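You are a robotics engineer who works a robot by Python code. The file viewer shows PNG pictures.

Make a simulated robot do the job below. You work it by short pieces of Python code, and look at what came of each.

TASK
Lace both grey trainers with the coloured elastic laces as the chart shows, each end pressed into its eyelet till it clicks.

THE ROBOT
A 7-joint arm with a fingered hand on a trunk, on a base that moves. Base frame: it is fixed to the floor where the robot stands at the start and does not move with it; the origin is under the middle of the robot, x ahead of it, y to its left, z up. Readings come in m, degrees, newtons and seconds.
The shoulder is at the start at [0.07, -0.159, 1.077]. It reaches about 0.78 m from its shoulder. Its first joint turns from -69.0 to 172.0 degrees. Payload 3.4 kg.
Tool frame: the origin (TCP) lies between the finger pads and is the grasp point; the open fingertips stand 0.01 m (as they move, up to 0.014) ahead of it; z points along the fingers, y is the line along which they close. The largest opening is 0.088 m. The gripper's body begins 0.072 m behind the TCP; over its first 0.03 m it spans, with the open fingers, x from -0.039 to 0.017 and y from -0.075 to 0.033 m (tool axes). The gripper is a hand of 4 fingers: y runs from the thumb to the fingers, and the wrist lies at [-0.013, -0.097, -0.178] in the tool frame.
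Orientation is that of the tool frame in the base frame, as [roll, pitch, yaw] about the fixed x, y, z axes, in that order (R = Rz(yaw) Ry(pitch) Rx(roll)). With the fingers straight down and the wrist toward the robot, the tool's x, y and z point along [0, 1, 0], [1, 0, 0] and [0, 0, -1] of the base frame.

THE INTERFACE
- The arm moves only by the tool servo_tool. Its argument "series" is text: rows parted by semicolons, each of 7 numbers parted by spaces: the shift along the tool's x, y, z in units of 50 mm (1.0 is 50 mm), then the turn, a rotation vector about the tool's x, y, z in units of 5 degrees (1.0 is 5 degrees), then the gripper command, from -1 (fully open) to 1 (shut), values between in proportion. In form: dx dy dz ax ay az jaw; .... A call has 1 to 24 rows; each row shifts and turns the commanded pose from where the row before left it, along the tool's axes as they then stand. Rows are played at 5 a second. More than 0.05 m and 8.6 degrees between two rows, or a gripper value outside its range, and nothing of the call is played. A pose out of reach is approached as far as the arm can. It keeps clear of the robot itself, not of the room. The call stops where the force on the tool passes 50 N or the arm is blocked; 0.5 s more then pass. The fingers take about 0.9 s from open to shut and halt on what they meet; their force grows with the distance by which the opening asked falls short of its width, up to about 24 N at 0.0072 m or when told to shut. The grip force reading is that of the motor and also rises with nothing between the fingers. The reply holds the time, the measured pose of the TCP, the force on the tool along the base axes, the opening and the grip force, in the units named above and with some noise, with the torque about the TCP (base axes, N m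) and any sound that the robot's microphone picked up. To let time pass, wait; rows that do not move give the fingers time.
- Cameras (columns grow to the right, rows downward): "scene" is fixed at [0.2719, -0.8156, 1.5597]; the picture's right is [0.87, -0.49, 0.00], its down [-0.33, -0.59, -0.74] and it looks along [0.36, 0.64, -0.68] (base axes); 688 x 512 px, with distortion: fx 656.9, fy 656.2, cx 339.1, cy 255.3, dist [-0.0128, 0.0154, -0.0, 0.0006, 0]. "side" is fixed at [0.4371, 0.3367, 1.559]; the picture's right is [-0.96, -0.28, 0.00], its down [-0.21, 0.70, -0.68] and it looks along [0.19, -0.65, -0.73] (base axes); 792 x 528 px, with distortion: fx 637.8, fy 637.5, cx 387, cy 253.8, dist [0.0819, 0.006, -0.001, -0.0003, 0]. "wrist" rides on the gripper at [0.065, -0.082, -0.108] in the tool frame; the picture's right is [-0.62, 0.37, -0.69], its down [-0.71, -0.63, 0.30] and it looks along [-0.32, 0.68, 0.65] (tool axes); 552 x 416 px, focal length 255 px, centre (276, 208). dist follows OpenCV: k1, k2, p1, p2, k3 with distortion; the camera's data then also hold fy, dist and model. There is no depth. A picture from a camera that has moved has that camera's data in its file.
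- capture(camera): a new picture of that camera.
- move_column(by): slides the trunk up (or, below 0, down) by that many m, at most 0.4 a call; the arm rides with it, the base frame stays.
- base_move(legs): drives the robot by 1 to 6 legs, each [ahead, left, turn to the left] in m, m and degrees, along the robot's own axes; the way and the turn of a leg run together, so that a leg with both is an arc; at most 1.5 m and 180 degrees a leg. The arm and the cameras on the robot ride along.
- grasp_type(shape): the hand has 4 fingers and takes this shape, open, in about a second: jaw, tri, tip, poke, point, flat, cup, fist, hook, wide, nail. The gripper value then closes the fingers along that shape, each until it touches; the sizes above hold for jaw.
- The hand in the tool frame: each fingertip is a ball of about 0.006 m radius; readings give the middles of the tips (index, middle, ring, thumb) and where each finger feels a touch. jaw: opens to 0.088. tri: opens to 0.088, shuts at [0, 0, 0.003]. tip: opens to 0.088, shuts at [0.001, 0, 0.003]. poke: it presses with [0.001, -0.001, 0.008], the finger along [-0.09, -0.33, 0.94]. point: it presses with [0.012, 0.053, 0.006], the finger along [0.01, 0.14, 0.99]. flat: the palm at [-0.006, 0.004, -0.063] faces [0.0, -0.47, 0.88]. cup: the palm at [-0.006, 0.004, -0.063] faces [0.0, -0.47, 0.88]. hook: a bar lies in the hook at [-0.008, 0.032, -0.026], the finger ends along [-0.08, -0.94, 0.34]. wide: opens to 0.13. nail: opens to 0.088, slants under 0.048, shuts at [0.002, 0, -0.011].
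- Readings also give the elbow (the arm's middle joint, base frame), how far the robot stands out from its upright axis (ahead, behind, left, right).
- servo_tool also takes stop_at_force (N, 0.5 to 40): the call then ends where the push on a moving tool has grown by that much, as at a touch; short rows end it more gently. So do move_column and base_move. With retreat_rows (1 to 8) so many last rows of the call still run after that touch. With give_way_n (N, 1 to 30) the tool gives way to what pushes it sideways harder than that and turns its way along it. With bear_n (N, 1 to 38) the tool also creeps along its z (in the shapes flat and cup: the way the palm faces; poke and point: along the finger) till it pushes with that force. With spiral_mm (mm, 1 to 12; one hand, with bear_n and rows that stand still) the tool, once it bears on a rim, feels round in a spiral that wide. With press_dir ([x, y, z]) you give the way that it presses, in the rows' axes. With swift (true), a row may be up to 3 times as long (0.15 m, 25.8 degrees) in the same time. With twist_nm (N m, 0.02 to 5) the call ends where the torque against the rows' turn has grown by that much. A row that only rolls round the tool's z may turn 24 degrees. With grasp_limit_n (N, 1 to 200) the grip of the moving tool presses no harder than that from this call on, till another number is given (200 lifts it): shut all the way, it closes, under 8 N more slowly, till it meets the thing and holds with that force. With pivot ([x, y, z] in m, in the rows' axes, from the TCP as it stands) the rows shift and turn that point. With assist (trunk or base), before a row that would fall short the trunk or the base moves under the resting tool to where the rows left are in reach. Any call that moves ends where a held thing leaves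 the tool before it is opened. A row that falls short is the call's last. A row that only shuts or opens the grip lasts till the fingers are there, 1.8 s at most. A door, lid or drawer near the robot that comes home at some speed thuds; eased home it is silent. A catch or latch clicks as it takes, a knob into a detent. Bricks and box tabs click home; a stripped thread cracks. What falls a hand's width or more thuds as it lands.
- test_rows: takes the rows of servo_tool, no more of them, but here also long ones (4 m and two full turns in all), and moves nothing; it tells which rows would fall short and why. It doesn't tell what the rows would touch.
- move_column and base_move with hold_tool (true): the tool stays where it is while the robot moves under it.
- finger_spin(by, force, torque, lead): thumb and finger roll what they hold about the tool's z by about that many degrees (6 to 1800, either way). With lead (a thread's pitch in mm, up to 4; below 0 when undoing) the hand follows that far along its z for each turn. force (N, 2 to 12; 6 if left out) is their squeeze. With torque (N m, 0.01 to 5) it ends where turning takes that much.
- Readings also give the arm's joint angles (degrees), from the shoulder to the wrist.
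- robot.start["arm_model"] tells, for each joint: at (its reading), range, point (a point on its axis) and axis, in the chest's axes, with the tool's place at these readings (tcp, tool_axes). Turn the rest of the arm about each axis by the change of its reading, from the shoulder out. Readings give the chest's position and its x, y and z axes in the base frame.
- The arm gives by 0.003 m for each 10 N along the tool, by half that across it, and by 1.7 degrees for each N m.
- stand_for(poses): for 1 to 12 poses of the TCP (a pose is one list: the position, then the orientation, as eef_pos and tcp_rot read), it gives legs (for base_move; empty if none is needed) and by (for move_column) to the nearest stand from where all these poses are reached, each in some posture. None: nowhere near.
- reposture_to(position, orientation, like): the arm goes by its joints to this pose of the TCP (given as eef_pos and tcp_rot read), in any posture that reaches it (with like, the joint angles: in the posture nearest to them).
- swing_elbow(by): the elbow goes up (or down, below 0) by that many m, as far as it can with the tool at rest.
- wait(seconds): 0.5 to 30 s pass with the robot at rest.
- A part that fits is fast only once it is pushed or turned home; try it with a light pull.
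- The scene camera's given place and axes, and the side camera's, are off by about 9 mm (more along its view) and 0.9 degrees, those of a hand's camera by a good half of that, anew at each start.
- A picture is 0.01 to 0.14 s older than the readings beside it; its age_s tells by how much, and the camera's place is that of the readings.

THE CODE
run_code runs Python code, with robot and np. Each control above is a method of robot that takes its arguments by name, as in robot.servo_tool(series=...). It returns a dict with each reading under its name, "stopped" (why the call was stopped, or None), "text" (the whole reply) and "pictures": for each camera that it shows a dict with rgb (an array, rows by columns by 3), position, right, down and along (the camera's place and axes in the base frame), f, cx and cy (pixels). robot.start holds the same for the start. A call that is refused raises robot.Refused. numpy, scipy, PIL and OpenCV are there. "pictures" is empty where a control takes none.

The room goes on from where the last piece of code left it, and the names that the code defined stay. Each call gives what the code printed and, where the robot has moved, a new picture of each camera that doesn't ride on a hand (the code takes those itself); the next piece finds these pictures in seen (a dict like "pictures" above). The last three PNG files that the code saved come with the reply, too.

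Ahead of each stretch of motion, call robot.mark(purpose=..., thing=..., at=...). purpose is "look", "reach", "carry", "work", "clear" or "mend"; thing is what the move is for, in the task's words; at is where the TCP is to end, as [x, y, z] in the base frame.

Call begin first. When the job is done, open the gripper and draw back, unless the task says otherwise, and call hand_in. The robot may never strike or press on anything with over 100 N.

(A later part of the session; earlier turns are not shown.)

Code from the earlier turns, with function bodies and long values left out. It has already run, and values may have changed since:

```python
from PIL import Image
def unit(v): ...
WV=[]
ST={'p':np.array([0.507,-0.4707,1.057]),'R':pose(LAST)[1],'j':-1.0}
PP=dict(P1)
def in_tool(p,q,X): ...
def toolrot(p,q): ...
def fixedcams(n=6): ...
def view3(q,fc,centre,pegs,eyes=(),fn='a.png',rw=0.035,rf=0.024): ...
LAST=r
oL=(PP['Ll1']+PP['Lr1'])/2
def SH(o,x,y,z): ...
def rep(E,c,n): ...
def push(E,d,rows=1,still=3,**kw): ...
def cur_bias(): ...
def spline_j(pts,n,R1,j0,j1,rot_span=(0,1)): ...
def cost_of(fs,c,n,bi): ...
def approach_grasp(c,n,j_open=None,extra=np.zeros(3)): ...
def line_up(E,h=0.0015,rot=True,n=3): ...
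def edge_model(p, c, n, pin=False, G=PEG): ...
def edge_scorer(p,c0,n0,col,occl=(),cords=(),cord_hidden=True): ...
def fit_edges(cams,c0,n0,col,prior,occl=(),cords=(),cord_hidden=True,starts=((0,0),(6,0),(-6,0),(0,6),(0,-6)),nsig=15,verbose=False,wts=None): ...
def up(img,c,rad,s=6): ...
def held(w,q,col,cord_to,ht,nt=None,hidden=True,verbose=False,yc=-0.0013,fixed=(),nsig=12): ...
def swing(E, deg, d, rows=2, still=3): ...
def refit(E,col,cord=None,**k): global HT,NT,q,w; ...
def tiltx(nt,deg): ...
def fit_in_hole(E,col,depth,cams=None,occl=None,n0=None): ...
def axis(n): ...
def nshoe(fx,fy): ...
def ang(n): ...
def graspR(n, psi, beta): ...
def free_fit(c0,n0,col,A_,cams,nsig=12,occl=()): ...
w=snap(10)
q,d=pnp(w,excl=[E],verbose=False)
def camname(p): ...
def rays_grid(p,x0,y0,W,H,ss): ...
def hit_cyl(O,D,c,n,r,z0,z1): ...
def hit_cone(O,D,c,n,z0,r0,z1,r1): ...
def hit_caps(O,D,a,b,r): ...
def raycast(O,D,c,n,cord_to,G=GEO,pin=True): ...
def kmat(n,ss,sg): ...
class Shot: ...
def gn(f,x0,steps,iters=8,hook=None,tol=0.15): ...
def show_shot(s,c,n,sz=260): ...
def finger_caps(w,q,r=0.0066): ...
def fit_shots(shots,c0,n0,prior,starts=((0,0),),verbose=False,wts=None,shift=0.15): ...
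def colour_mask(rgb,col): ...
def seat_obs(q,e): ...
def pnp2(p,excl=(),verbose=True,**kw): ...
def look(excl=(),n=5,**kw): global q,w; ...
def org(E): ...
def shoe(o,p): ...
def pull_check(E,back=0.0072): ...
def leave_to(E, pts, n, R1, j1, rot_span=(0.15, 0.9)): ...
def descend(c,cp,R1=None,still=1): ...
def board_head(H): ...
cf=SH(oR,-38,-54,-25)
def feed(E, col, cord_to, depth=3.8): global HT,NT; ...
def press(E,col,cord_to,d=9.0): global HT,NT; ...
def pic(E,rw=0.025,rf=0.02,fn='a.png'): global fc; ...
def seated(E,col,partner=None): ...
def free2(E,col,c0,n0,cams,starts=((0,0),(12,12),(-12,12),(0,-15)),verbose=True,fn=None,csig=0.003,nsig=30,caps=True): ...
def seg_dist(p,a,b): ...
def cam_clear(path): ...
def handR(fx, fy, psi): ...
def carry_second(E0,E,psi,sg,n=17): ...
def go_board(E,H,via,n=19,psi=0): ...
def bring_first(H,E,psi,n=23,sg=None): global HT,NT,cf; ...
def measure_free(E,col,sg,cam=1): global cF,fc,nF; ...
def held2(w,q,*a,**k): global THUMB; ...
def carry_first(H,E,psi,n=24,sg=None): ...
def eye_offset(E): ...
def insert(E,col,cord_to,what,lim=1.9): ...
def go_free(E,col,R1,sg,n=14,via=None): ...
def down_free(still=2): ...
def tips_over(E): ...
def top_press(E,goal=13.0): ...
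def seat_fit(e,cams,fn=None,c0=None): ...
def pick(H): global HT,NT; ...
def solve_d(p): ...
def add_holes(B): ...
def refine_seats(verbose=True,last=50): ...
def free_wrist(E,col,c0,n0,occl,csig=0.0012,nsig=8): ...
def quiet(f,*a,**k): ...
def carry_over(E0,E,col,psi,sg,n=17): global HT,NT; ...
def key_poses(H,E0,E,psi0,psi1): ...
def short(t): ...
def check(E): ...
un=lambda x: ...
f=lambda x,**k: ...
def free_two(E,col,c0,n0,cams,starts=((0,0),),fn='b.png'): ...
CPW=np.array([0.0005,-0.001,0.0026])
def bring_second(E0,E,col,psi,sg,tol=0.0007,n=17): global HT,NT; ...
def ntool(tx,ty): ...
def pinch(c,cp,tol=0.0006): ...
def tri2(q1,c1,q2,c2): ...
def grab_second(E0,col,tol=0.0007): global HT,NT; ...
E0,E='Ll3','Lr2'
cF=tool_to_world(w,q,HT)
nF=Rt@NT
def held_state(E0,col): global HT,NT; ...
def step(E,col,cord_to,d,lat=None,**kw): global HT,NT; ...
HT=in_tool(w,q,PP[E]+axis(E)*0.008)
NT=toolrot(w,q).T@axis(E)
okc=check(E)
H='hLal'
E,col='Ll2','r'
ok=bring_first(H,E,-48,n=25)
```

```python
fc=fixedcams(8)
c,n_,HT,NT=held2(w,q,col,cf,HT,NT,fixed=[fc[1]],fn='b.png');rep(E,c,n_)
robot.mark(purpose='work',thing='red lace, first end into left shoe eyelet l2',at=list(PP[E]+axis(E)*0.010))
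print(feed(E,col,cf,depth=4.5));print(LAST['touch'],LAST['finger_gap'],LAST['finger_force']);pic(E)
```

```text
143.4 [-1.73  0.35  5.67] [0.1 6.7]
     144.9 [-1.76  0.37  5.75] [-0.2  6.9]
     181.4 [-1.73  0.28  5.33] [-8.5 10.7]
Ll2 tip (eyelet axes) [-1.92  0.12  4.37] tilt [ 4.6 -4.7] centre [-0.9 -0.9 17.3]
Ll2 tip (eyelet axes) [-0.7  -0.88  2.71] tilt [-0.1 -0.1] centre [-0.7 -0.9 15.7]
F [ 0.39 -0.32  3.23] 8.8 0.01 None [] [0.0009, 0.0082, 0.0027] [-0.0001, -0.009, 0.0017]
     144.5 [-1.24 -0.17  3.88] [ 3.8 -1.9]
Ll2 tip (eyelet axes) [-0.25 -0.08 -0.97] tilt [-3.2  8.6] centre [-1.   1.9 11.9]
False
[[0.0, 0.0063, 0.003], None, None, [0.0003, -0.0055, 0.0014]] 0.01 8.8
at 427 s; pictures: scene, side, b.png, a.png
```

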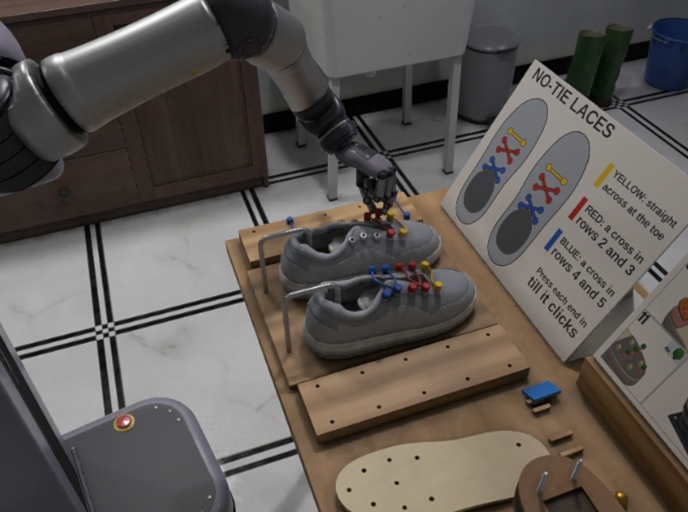

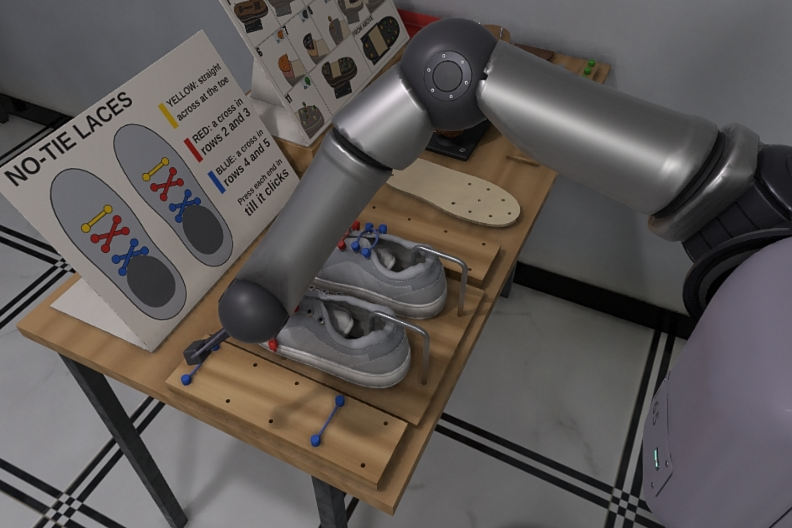

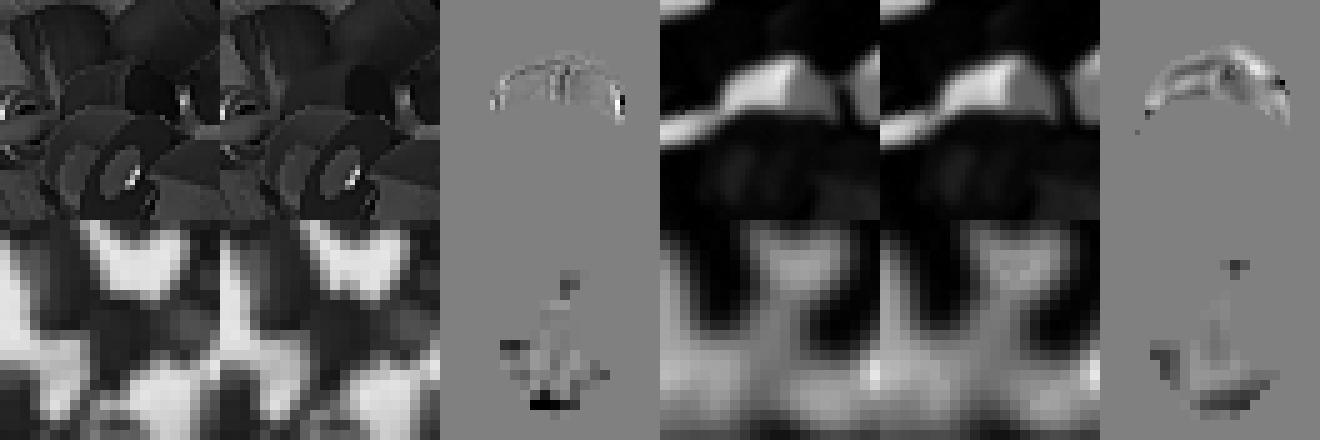

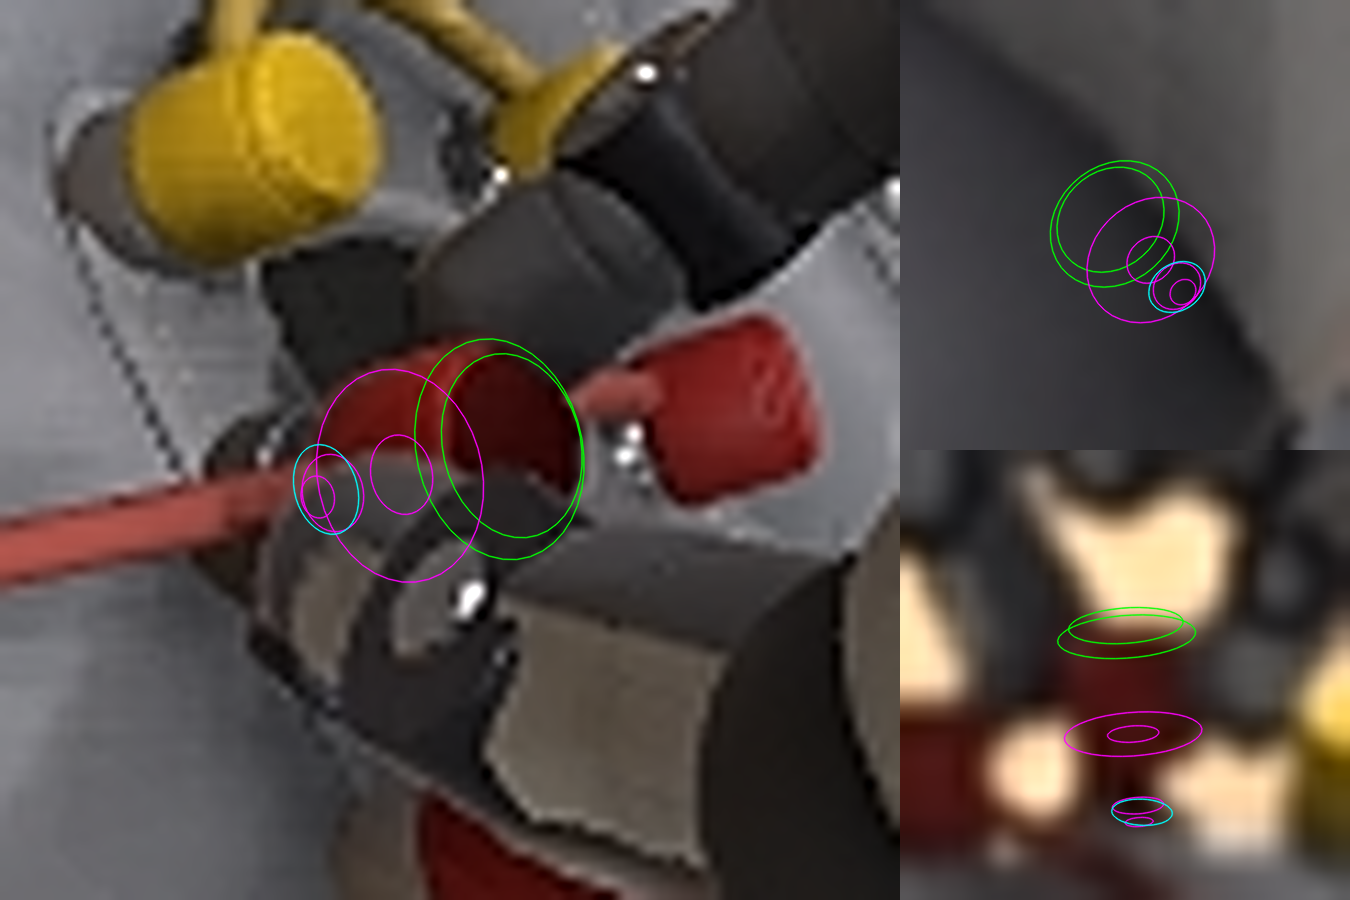

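```python
fc=fixedcams(10);look(excl=[E],n=6)
c,n_,HT1,NT1=held2(w,q,col,cf,np.array([-.0015,0.0,0.005]),unit(np.array([0,.08,-1.])),fixed=[fc[1]],fn='b.png');rep(E,c,n_)
view3(q,fc,c,[(c,n_)],fn='a.png',rw=0.02,rf=0.02)
for s in (9.5,10.5,11.5): print(s,np.round(in_tool(w,q,PP[E]+axis(E)*s/1000)*1000,2))
print(np.round(np.degrees(np.arcsin(toolrot(w,q).T@axis(E))),1))
```

```text
pnp mm [-1.    0.08  0.71] deg [ 0.08  0.   -0.07] sd [0.1  0.15 0.27] Ll4:0.6 Ll5:0.2 hLer:0.3 oLdr:0.1 sLl1:0.2 sLr2:0.1
     186.7 [-1.44  0.05  4.3 ] [ 3.6 -0.5]
     187.0 [-1.53  0.14  4.38] [ 3.3 -0.3]
     211.9 [-1.65  0.03  4.14] [-10.5   5.9]
Ll2 tip (eyelet axes) [-0.4  -0.2  -1.41] tilt [-2.5  7.4] centre [-1.   1.5 11.5]
9.5 [-1.74  1.57  6.45]
10.5 [-1.73  1.68  5.46]
11.5 [-1.73  1.8   4.46]
[  0.4   6.7 -83.3]
at 427 s; pictures: b.png, a.png
```

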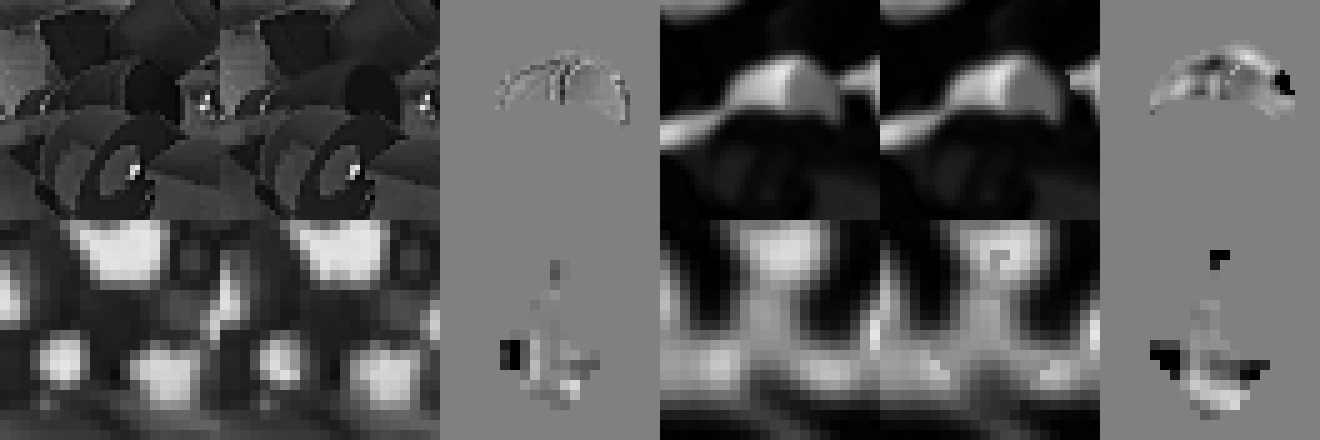

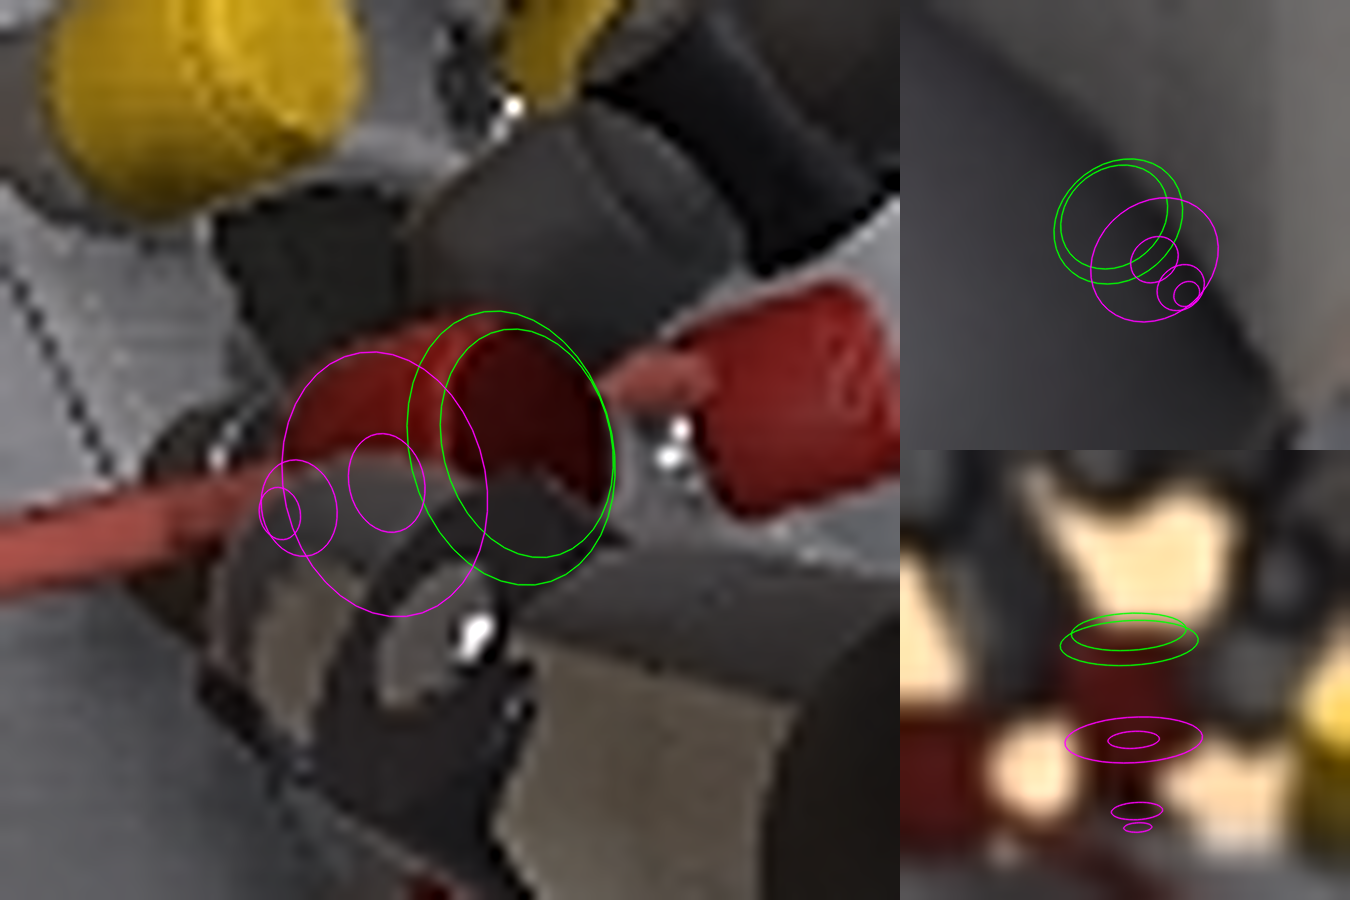

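```python
HT,NT=HT1,NT1
print(step(E,col,cf,3.0,lat=[0.7,-1.1]));pic(E)
```

```text
push [ 0.7 -1.1 -3. ] F [-0.82  1.44  5.54] grip 9.2 0.0101 None ['touch: [[-0.0004, 0.006, 0.0036], -, -, [0.0007, -0.0052, 0.0015]]']
[] [0.0009, 0.0082, 0.0027] [0.0001, -0.0096, 0.0009]
     166.2 [-1.49 -0.15  3.8 ] [5.6 0.4]
Ll2 tip (eyelet axes) [-0.2  -0.47 -2.44] tilt [-0.4  8. ] centre [-0.3  1.4 10.4]
offset -1.79 height of pinch 2.18
False
at 427 s; pictures: scene, side, a.png
```

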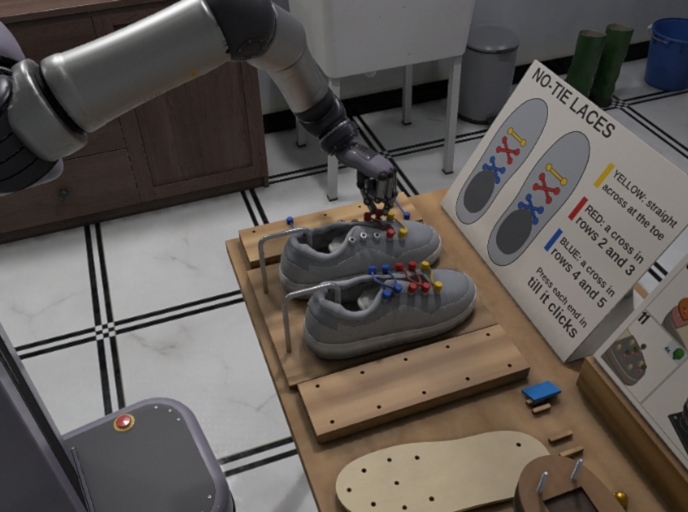

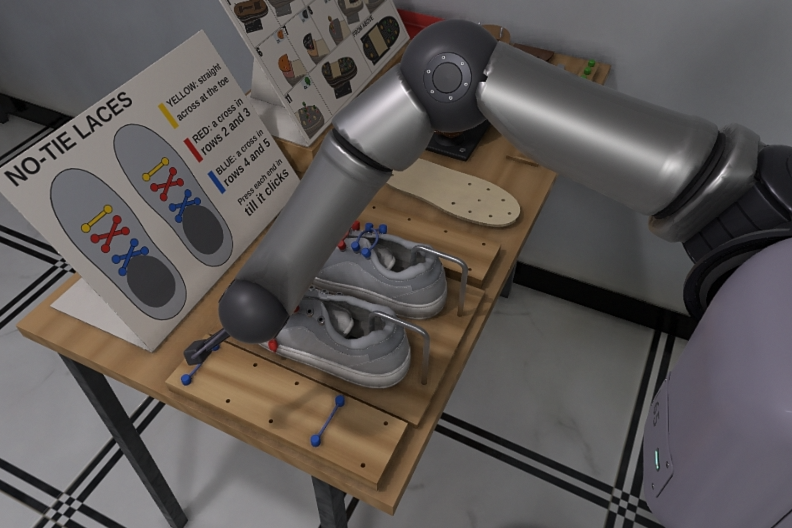

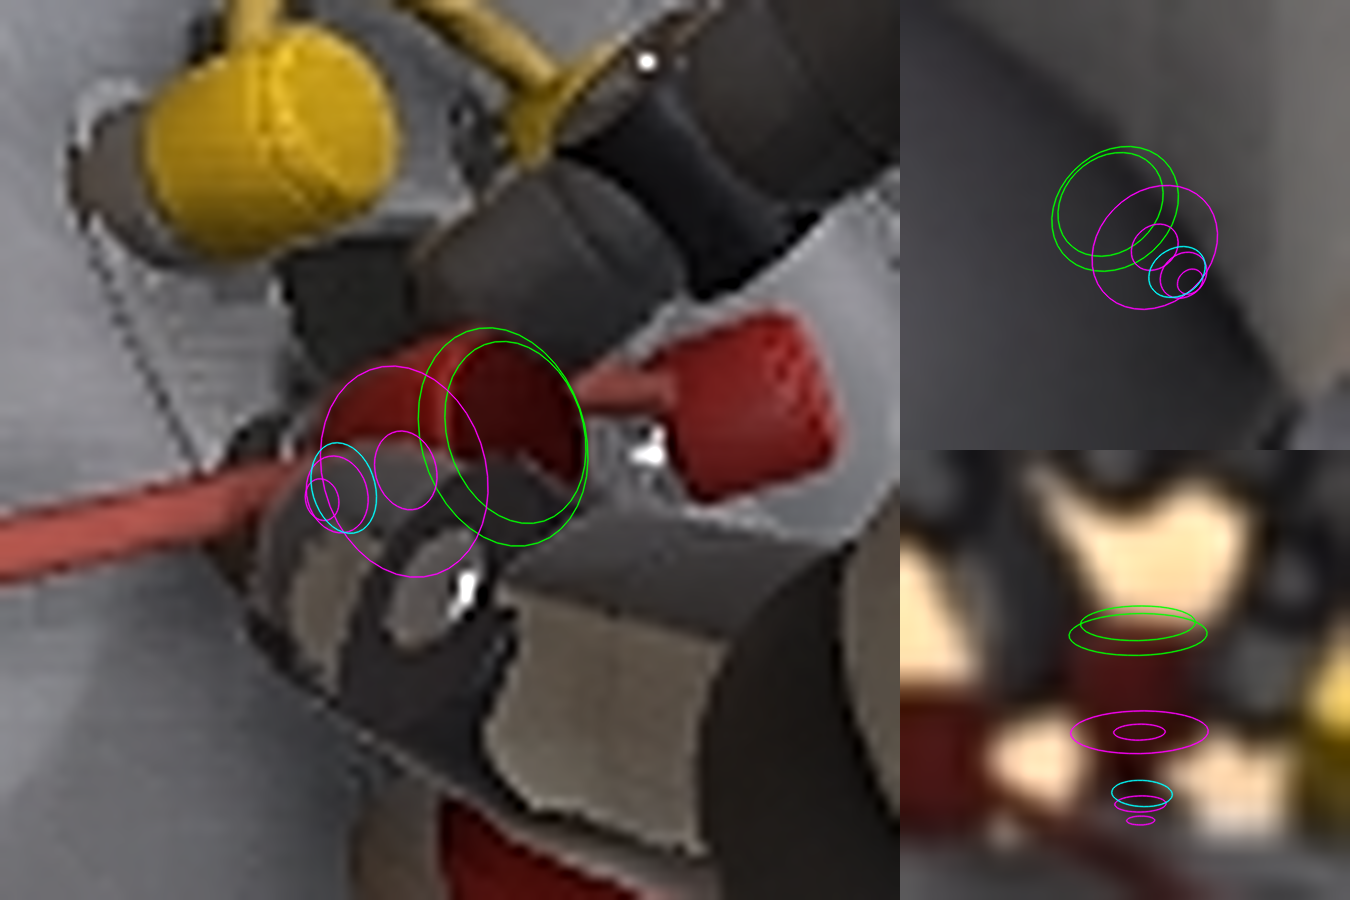

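```python
ok=step(E,col,cf,6.0,lat=[-0.3,0.5]);print(ok);pic(E)
```

```text
push [-0.3  0.5 -6. ] F [-0.83  0.61  6.7 ] grip 8.9 0.0104 None ['touch: [[0.0, 0.0058, 0.0025], -, -, [-0.0006, -0.0055, 0.0017]]', 'heard: snap']
['heard: snap'] [0.0009, 0.0082, 0.0027] [0.0014, -0.0101, 0.0012]
     174.2 [-1.57 -0.54  2.58] [8.6 1.7]
Ll2 tip (eyelet axes) [-0.5  -0.49 -5.8 ] tilt [2.6 9.1] centre [0.1 1.6 7. ]
offset -2.6 height of pinch 1.02
True
at 429 s; pictures: scene, side, a.png
```

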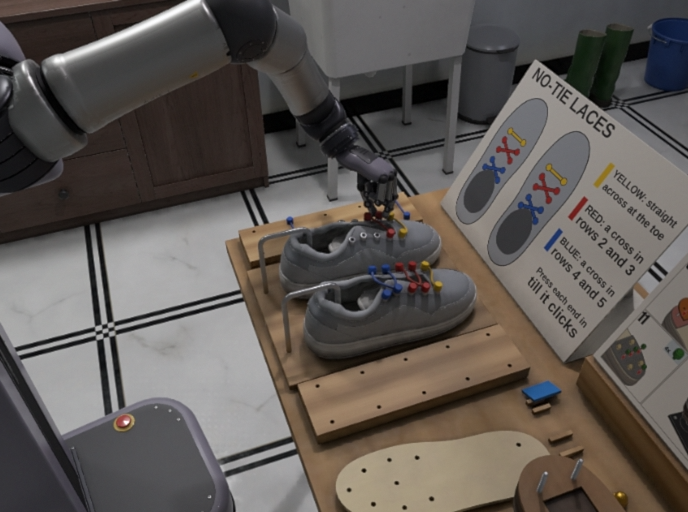

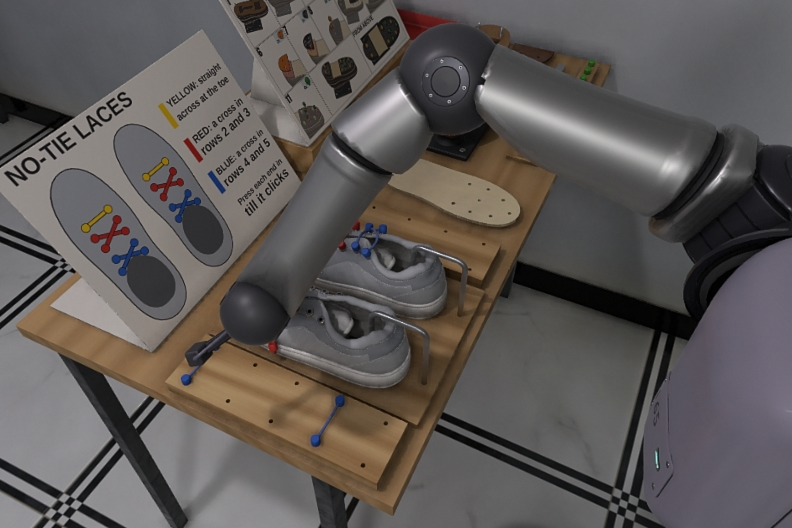

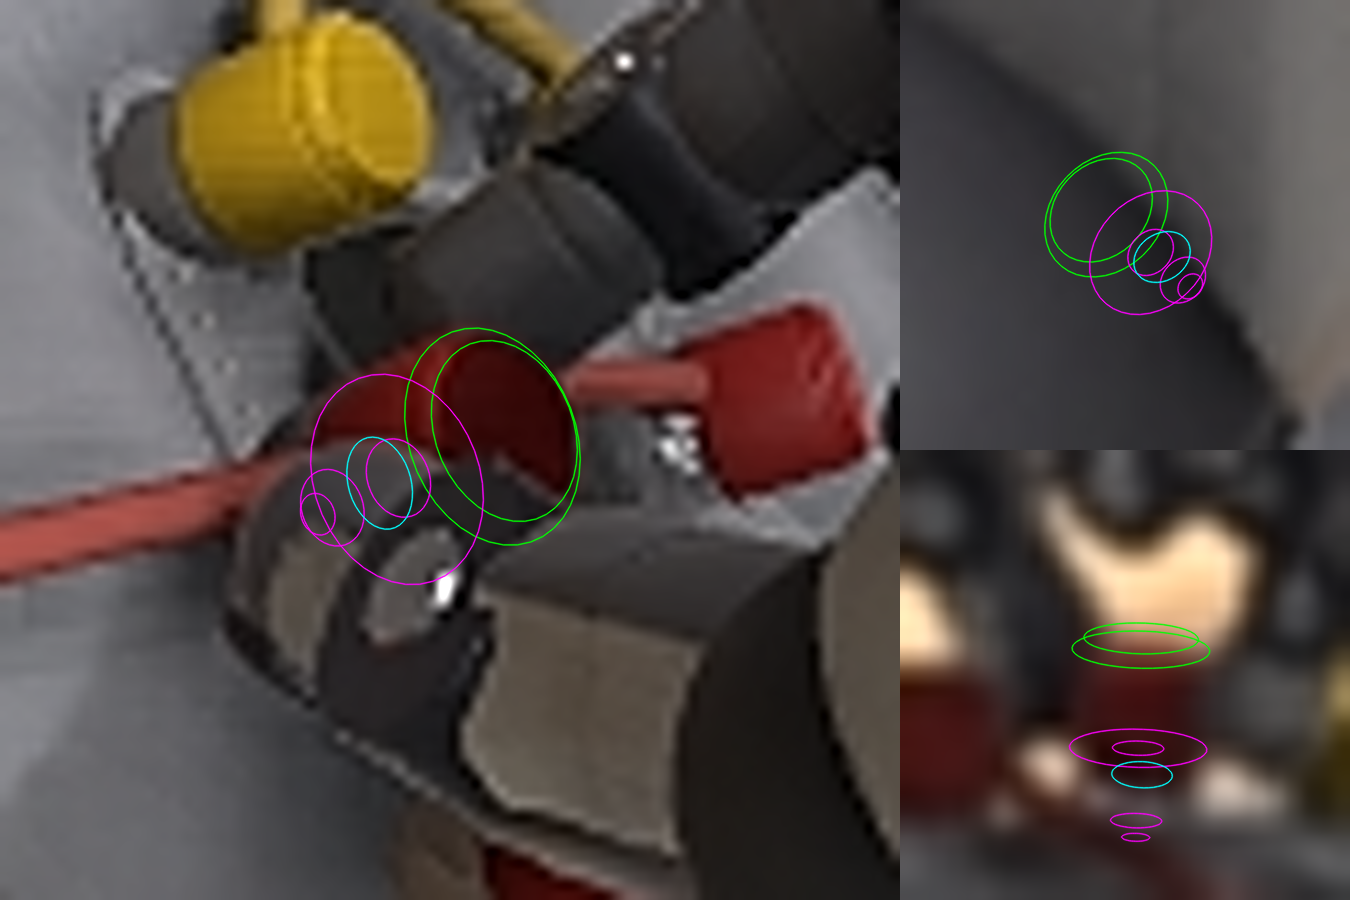

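```python
push(E,[0.3,-0.2,-1.2],rows=1,still=1)
seated(E,col);print(check(E))
measure_free(E,col,1,cam=0)
```

```text
push [ 0.3 -0.2 -1.2] F [-1.11  0.32  6.42] grip 8.5 0.0107 None ['touch: [[0.0002, 0.0063, 0.002], -, -, [0.0006, -0.0044, 0.0021]]']
pull [-0.48  1.27 -1.21] 8.6 None []
True
pnp mm [ 0.8   0.03 -0.2 ] deg [ 0.11  0.01 -0.06] sd [0.09 0.14 0.25] Ll4:0.6 Ll5:0.2 hLer:0.4 oLdr:0.1 sLl1:0.2 sLr2:0.1
Traceback (most recent call last):
  File "code194", line 3, in <module>
    measure_free(E,col,1,cam=0)
    ~~~~~~~~~~~~^^^^^^^^^^^^^^^
  File "code122", line 8, in measure_free
    look(excl=[E]);fc=fixedcams(8);c,A_=find_free(q,col,E,sg);print(shoe(org(E),c))
                                        ~~~~~~~~~^^^^^^^^^^^^
  File "code52", line 8, in find_free
    o_,d_=ray(q,dd['c']);ts=np.linspace(0.05,0.35,3001);X=o_+np.outer(ts,d_);L=np.linalg.norm(X-A_,axis=1)-CORD
          ~~~^^^^^^^^^^^
TypeError: 'numpy.ndarray' object is not callable
at 430 s; pictures: scene, side
```

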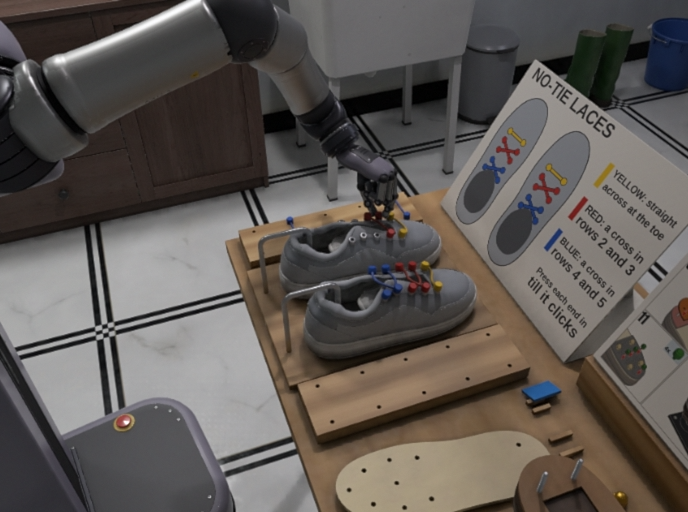

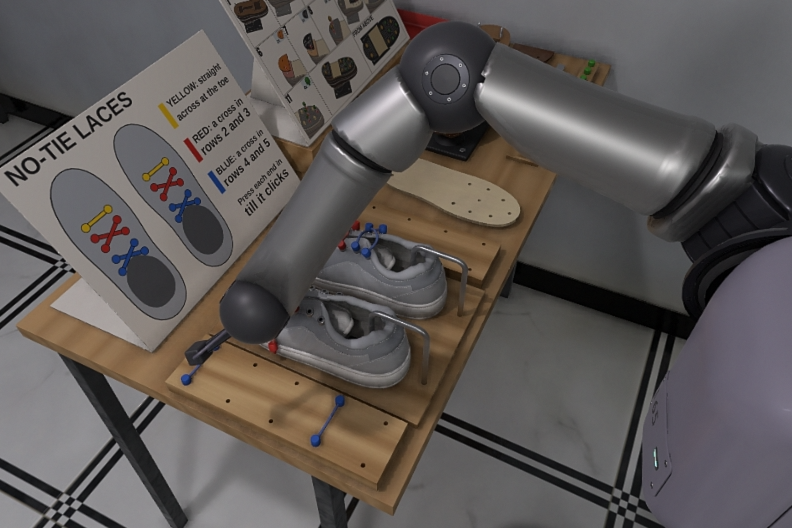

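```python
import linecache,re,ast
defs={}
for k in sorted([k for k in linecache.cache if re.fullmatch(r'code\d+',k)],key=lambda k:int(k[4:])):
    src=''.join(linecache.cache[k][2])
    try: tr=ast.parse(src)
    except Exception: continue
    for nd in tr.body:
        if isinstance(nd,ast.FunctionDef): defs.setdefault(nd.name,[]).append((k,ast.get_source_segment(src,nd)))
bad=[n_ for n_ in defs if not callable(globals().get(n_))];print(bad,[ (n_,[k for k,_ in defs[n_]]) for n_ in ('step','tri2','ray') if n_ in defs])
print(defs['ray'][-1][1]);exec(defs['ray'][-1][1],globals())
measure_free(E,col,1,cam=0)
```

```text
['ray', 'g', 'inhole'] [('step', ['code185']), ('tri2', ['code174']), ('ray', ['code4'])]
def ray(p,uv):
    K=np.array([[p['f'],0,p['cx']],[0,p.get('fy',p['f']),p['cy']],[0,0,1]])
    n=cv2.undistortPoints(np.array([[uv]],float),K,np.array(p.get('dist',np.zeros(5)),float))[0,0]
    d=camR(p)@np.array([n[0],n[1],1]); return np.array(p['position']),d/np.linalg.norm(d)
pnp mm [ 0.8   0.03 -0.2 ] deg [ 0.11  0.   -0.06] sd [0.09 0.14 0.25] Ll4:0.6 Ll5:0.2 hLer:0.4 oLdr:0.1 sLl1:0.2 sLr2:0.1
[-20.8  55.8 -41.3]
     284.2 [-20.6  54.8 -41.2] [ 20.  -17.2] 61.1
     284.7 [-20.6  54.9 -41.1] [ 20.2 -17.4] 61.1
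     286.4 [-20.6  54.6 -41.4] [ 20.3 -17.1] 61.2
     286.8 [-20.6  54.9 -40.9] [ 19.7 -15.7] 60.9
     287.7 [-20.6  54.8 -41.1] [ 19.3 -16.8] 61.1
at 430 s; pictures: b.png, a.png
```

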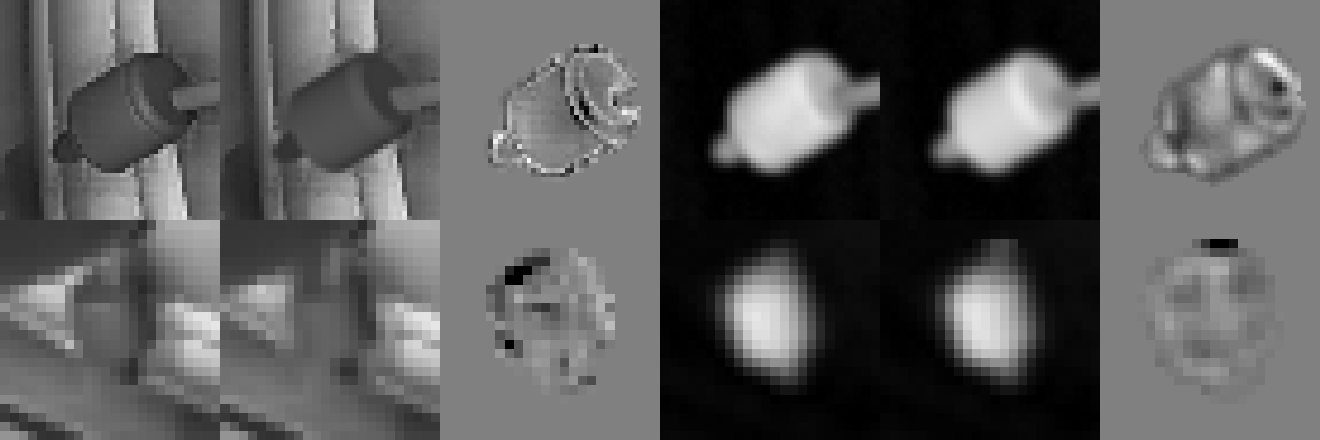

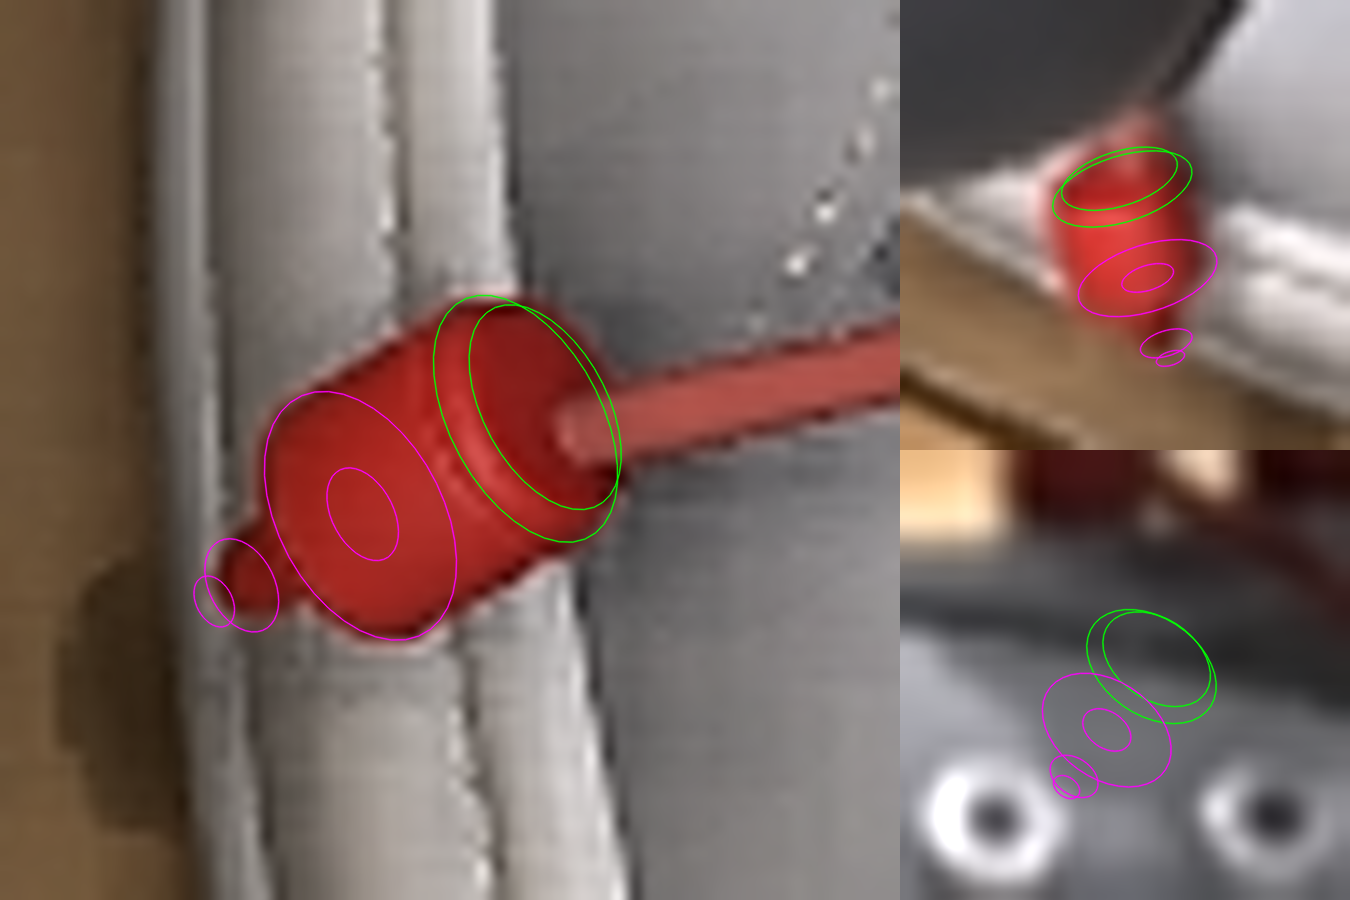

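```python
CPW0=CPW.copy();CPW=np.array([0.0003,-0.001,0.0037]);GH=0.0025
ok=go_free(E,col,handR(14,19,2.5),1);print(ok)
if ok:
    qp,_=solve_d(WV[-2]);c1,n1=free_two(E,col,cF,nF,[q],fn='a.png'); c2,n2=free_two(E,col,cF,nF,[q,qp])
    for c_,n_ in ((cF,nF),(c1,n1),(c2,n2)): print('contact in tool',np.round(in_tool(w,q,c_+GH*n_)*1000,2),'peg in tool',np.round(np.degrees(np.arcsin(toolrot(w,q).T@n_)),1))
    Image.fromarray(w['rgb'].astype(np.uint8)).resize((1104,832)).save('c.png')
```

```text
peg in tool [-34.8   4.3 -54.8]
every row is in reach camera 150
clock=435.1 pos=[0.7344, -0.0977, 0.8589] rot=[-164.8, 17.4, 87.0] force=[-0.3, -0.1, 1.0] gap=0.0187 force=0.1 joint angles=[107.6, 17.7, 33.6, 83.6, 83.4, 48.6, -110.0] | stopped: None | joints allow a turn about the tool's z of: [80.0, -30.0]
pnp mm [-0.52 -0.33  0.59] deg [ 0.17 -0.1  -0.12] sd [0.08 0.09 0.16] hLel:0.6 hLer:0.2 oLcl:0.1 oLcr:0.3 oLdl:0.2 oLdr:0.3 sRl1:0.2 sLr1:0.1 sLl3:1.4 sLr2:0.3
True
     183.5 [-20.2  54.9 -40.9] [ 19.7 -17.1] 60.9
     419.6 [-20.6  55.7 -40.1] [ 19.8 -17.1] 60.6
contact in tool [ 0.69  0.15 17.19] peg in tool [-34.8   4.6 -54.8]
contact in tool [ 0.69  0.51 16.74] peg in tool [-34.8   4.3 -54.9]
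contact in tool [ 1.18 -0.07 15.83] peg in tool [-34.7   4.5 -54.9]
at 435 s; pictures: scene, side, a.png, b.png, c.png
```

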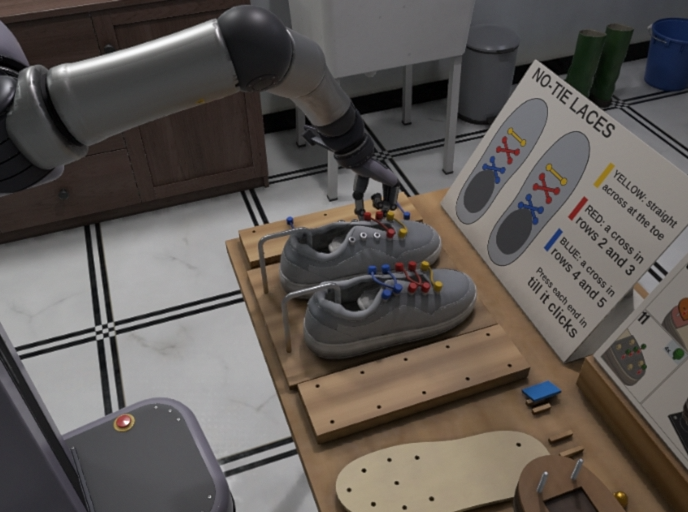

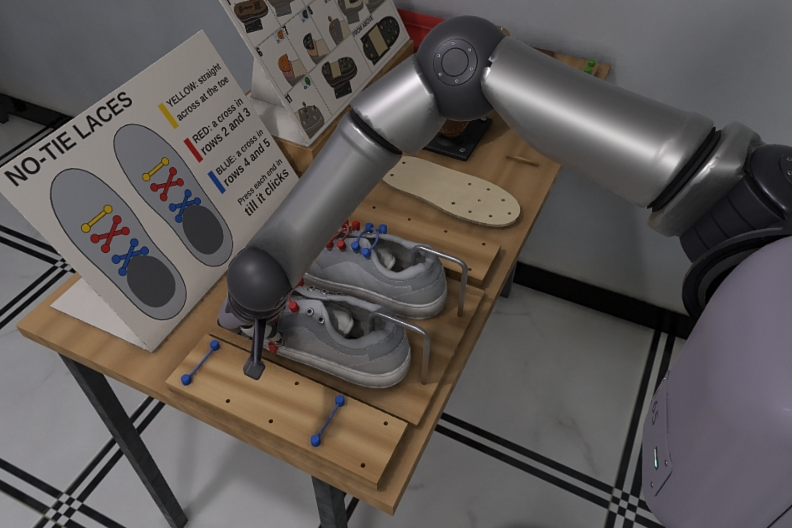

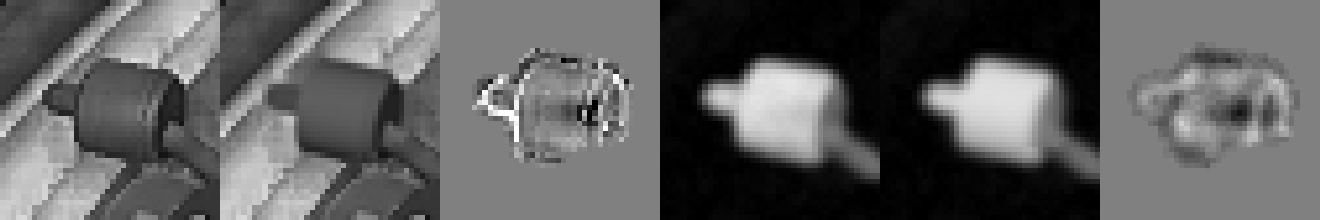

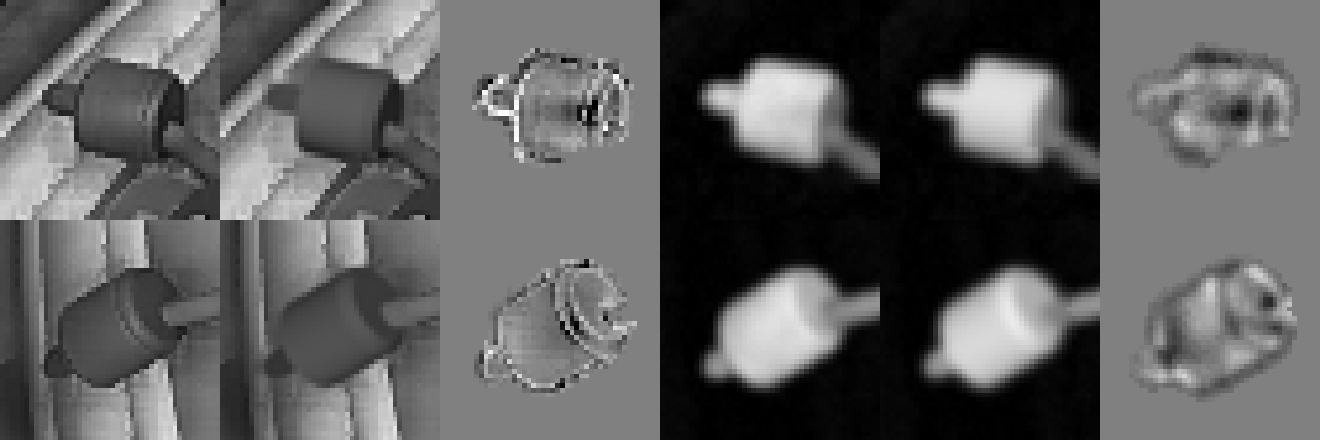

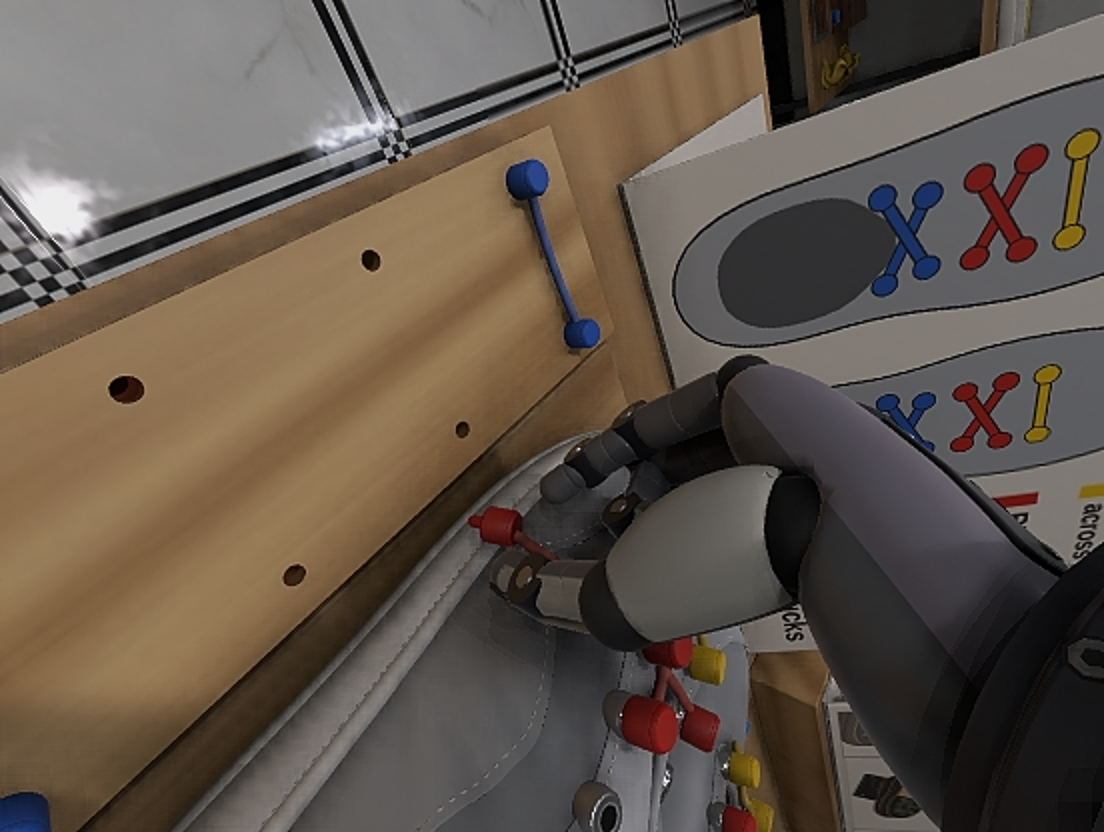

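```python
cF=(c1+c2)/2;nF=unit(n1+n2)
down_free();print(LAST.get('touch'))
c1,n1=free_two(E,col,cF,nF,[q],fn='b.png');print(np.round(in_tool(w,q,c1+GH*n1)*1000,2))
Image.fromarray(np.clip(w['rgb']*1.8,0,255).astype(np.uint8)).crop((225,220,315,300)).resize((1080,960),Image.BICUBIC).save('c.png')
```

```text
to go (tool) [ 0.6  1.2 12.6]
[0.19 1.27 0.48] None [0.0001, 0.0173, 0.0033] [0.0004, -0.0179, 0.0019]
pnp mm [-0.23  0.46  1.04] deg [ 0.14 -0.09 -0.03] sd [0.06 0.08 0.15] hLel:0.6 hLer:0.2 oLcl:0.1 oLcr:0.2 oLdl:0.1 oLdr:0.4 sRl1:0.1 sLl3:1.7 sLr2:0.1
contact point in tool [-0.98 -1.42  3.31]
[None, None, None, [-0.0042, -0.0189, 0.0094]]
     191.9 [-20.7  55.8 -39.8] [ 19.1 -16.8] 60.4
[-0.68 -1.92  2.58]
at 437 s; pictures: scene, side, b.png, c.png
```

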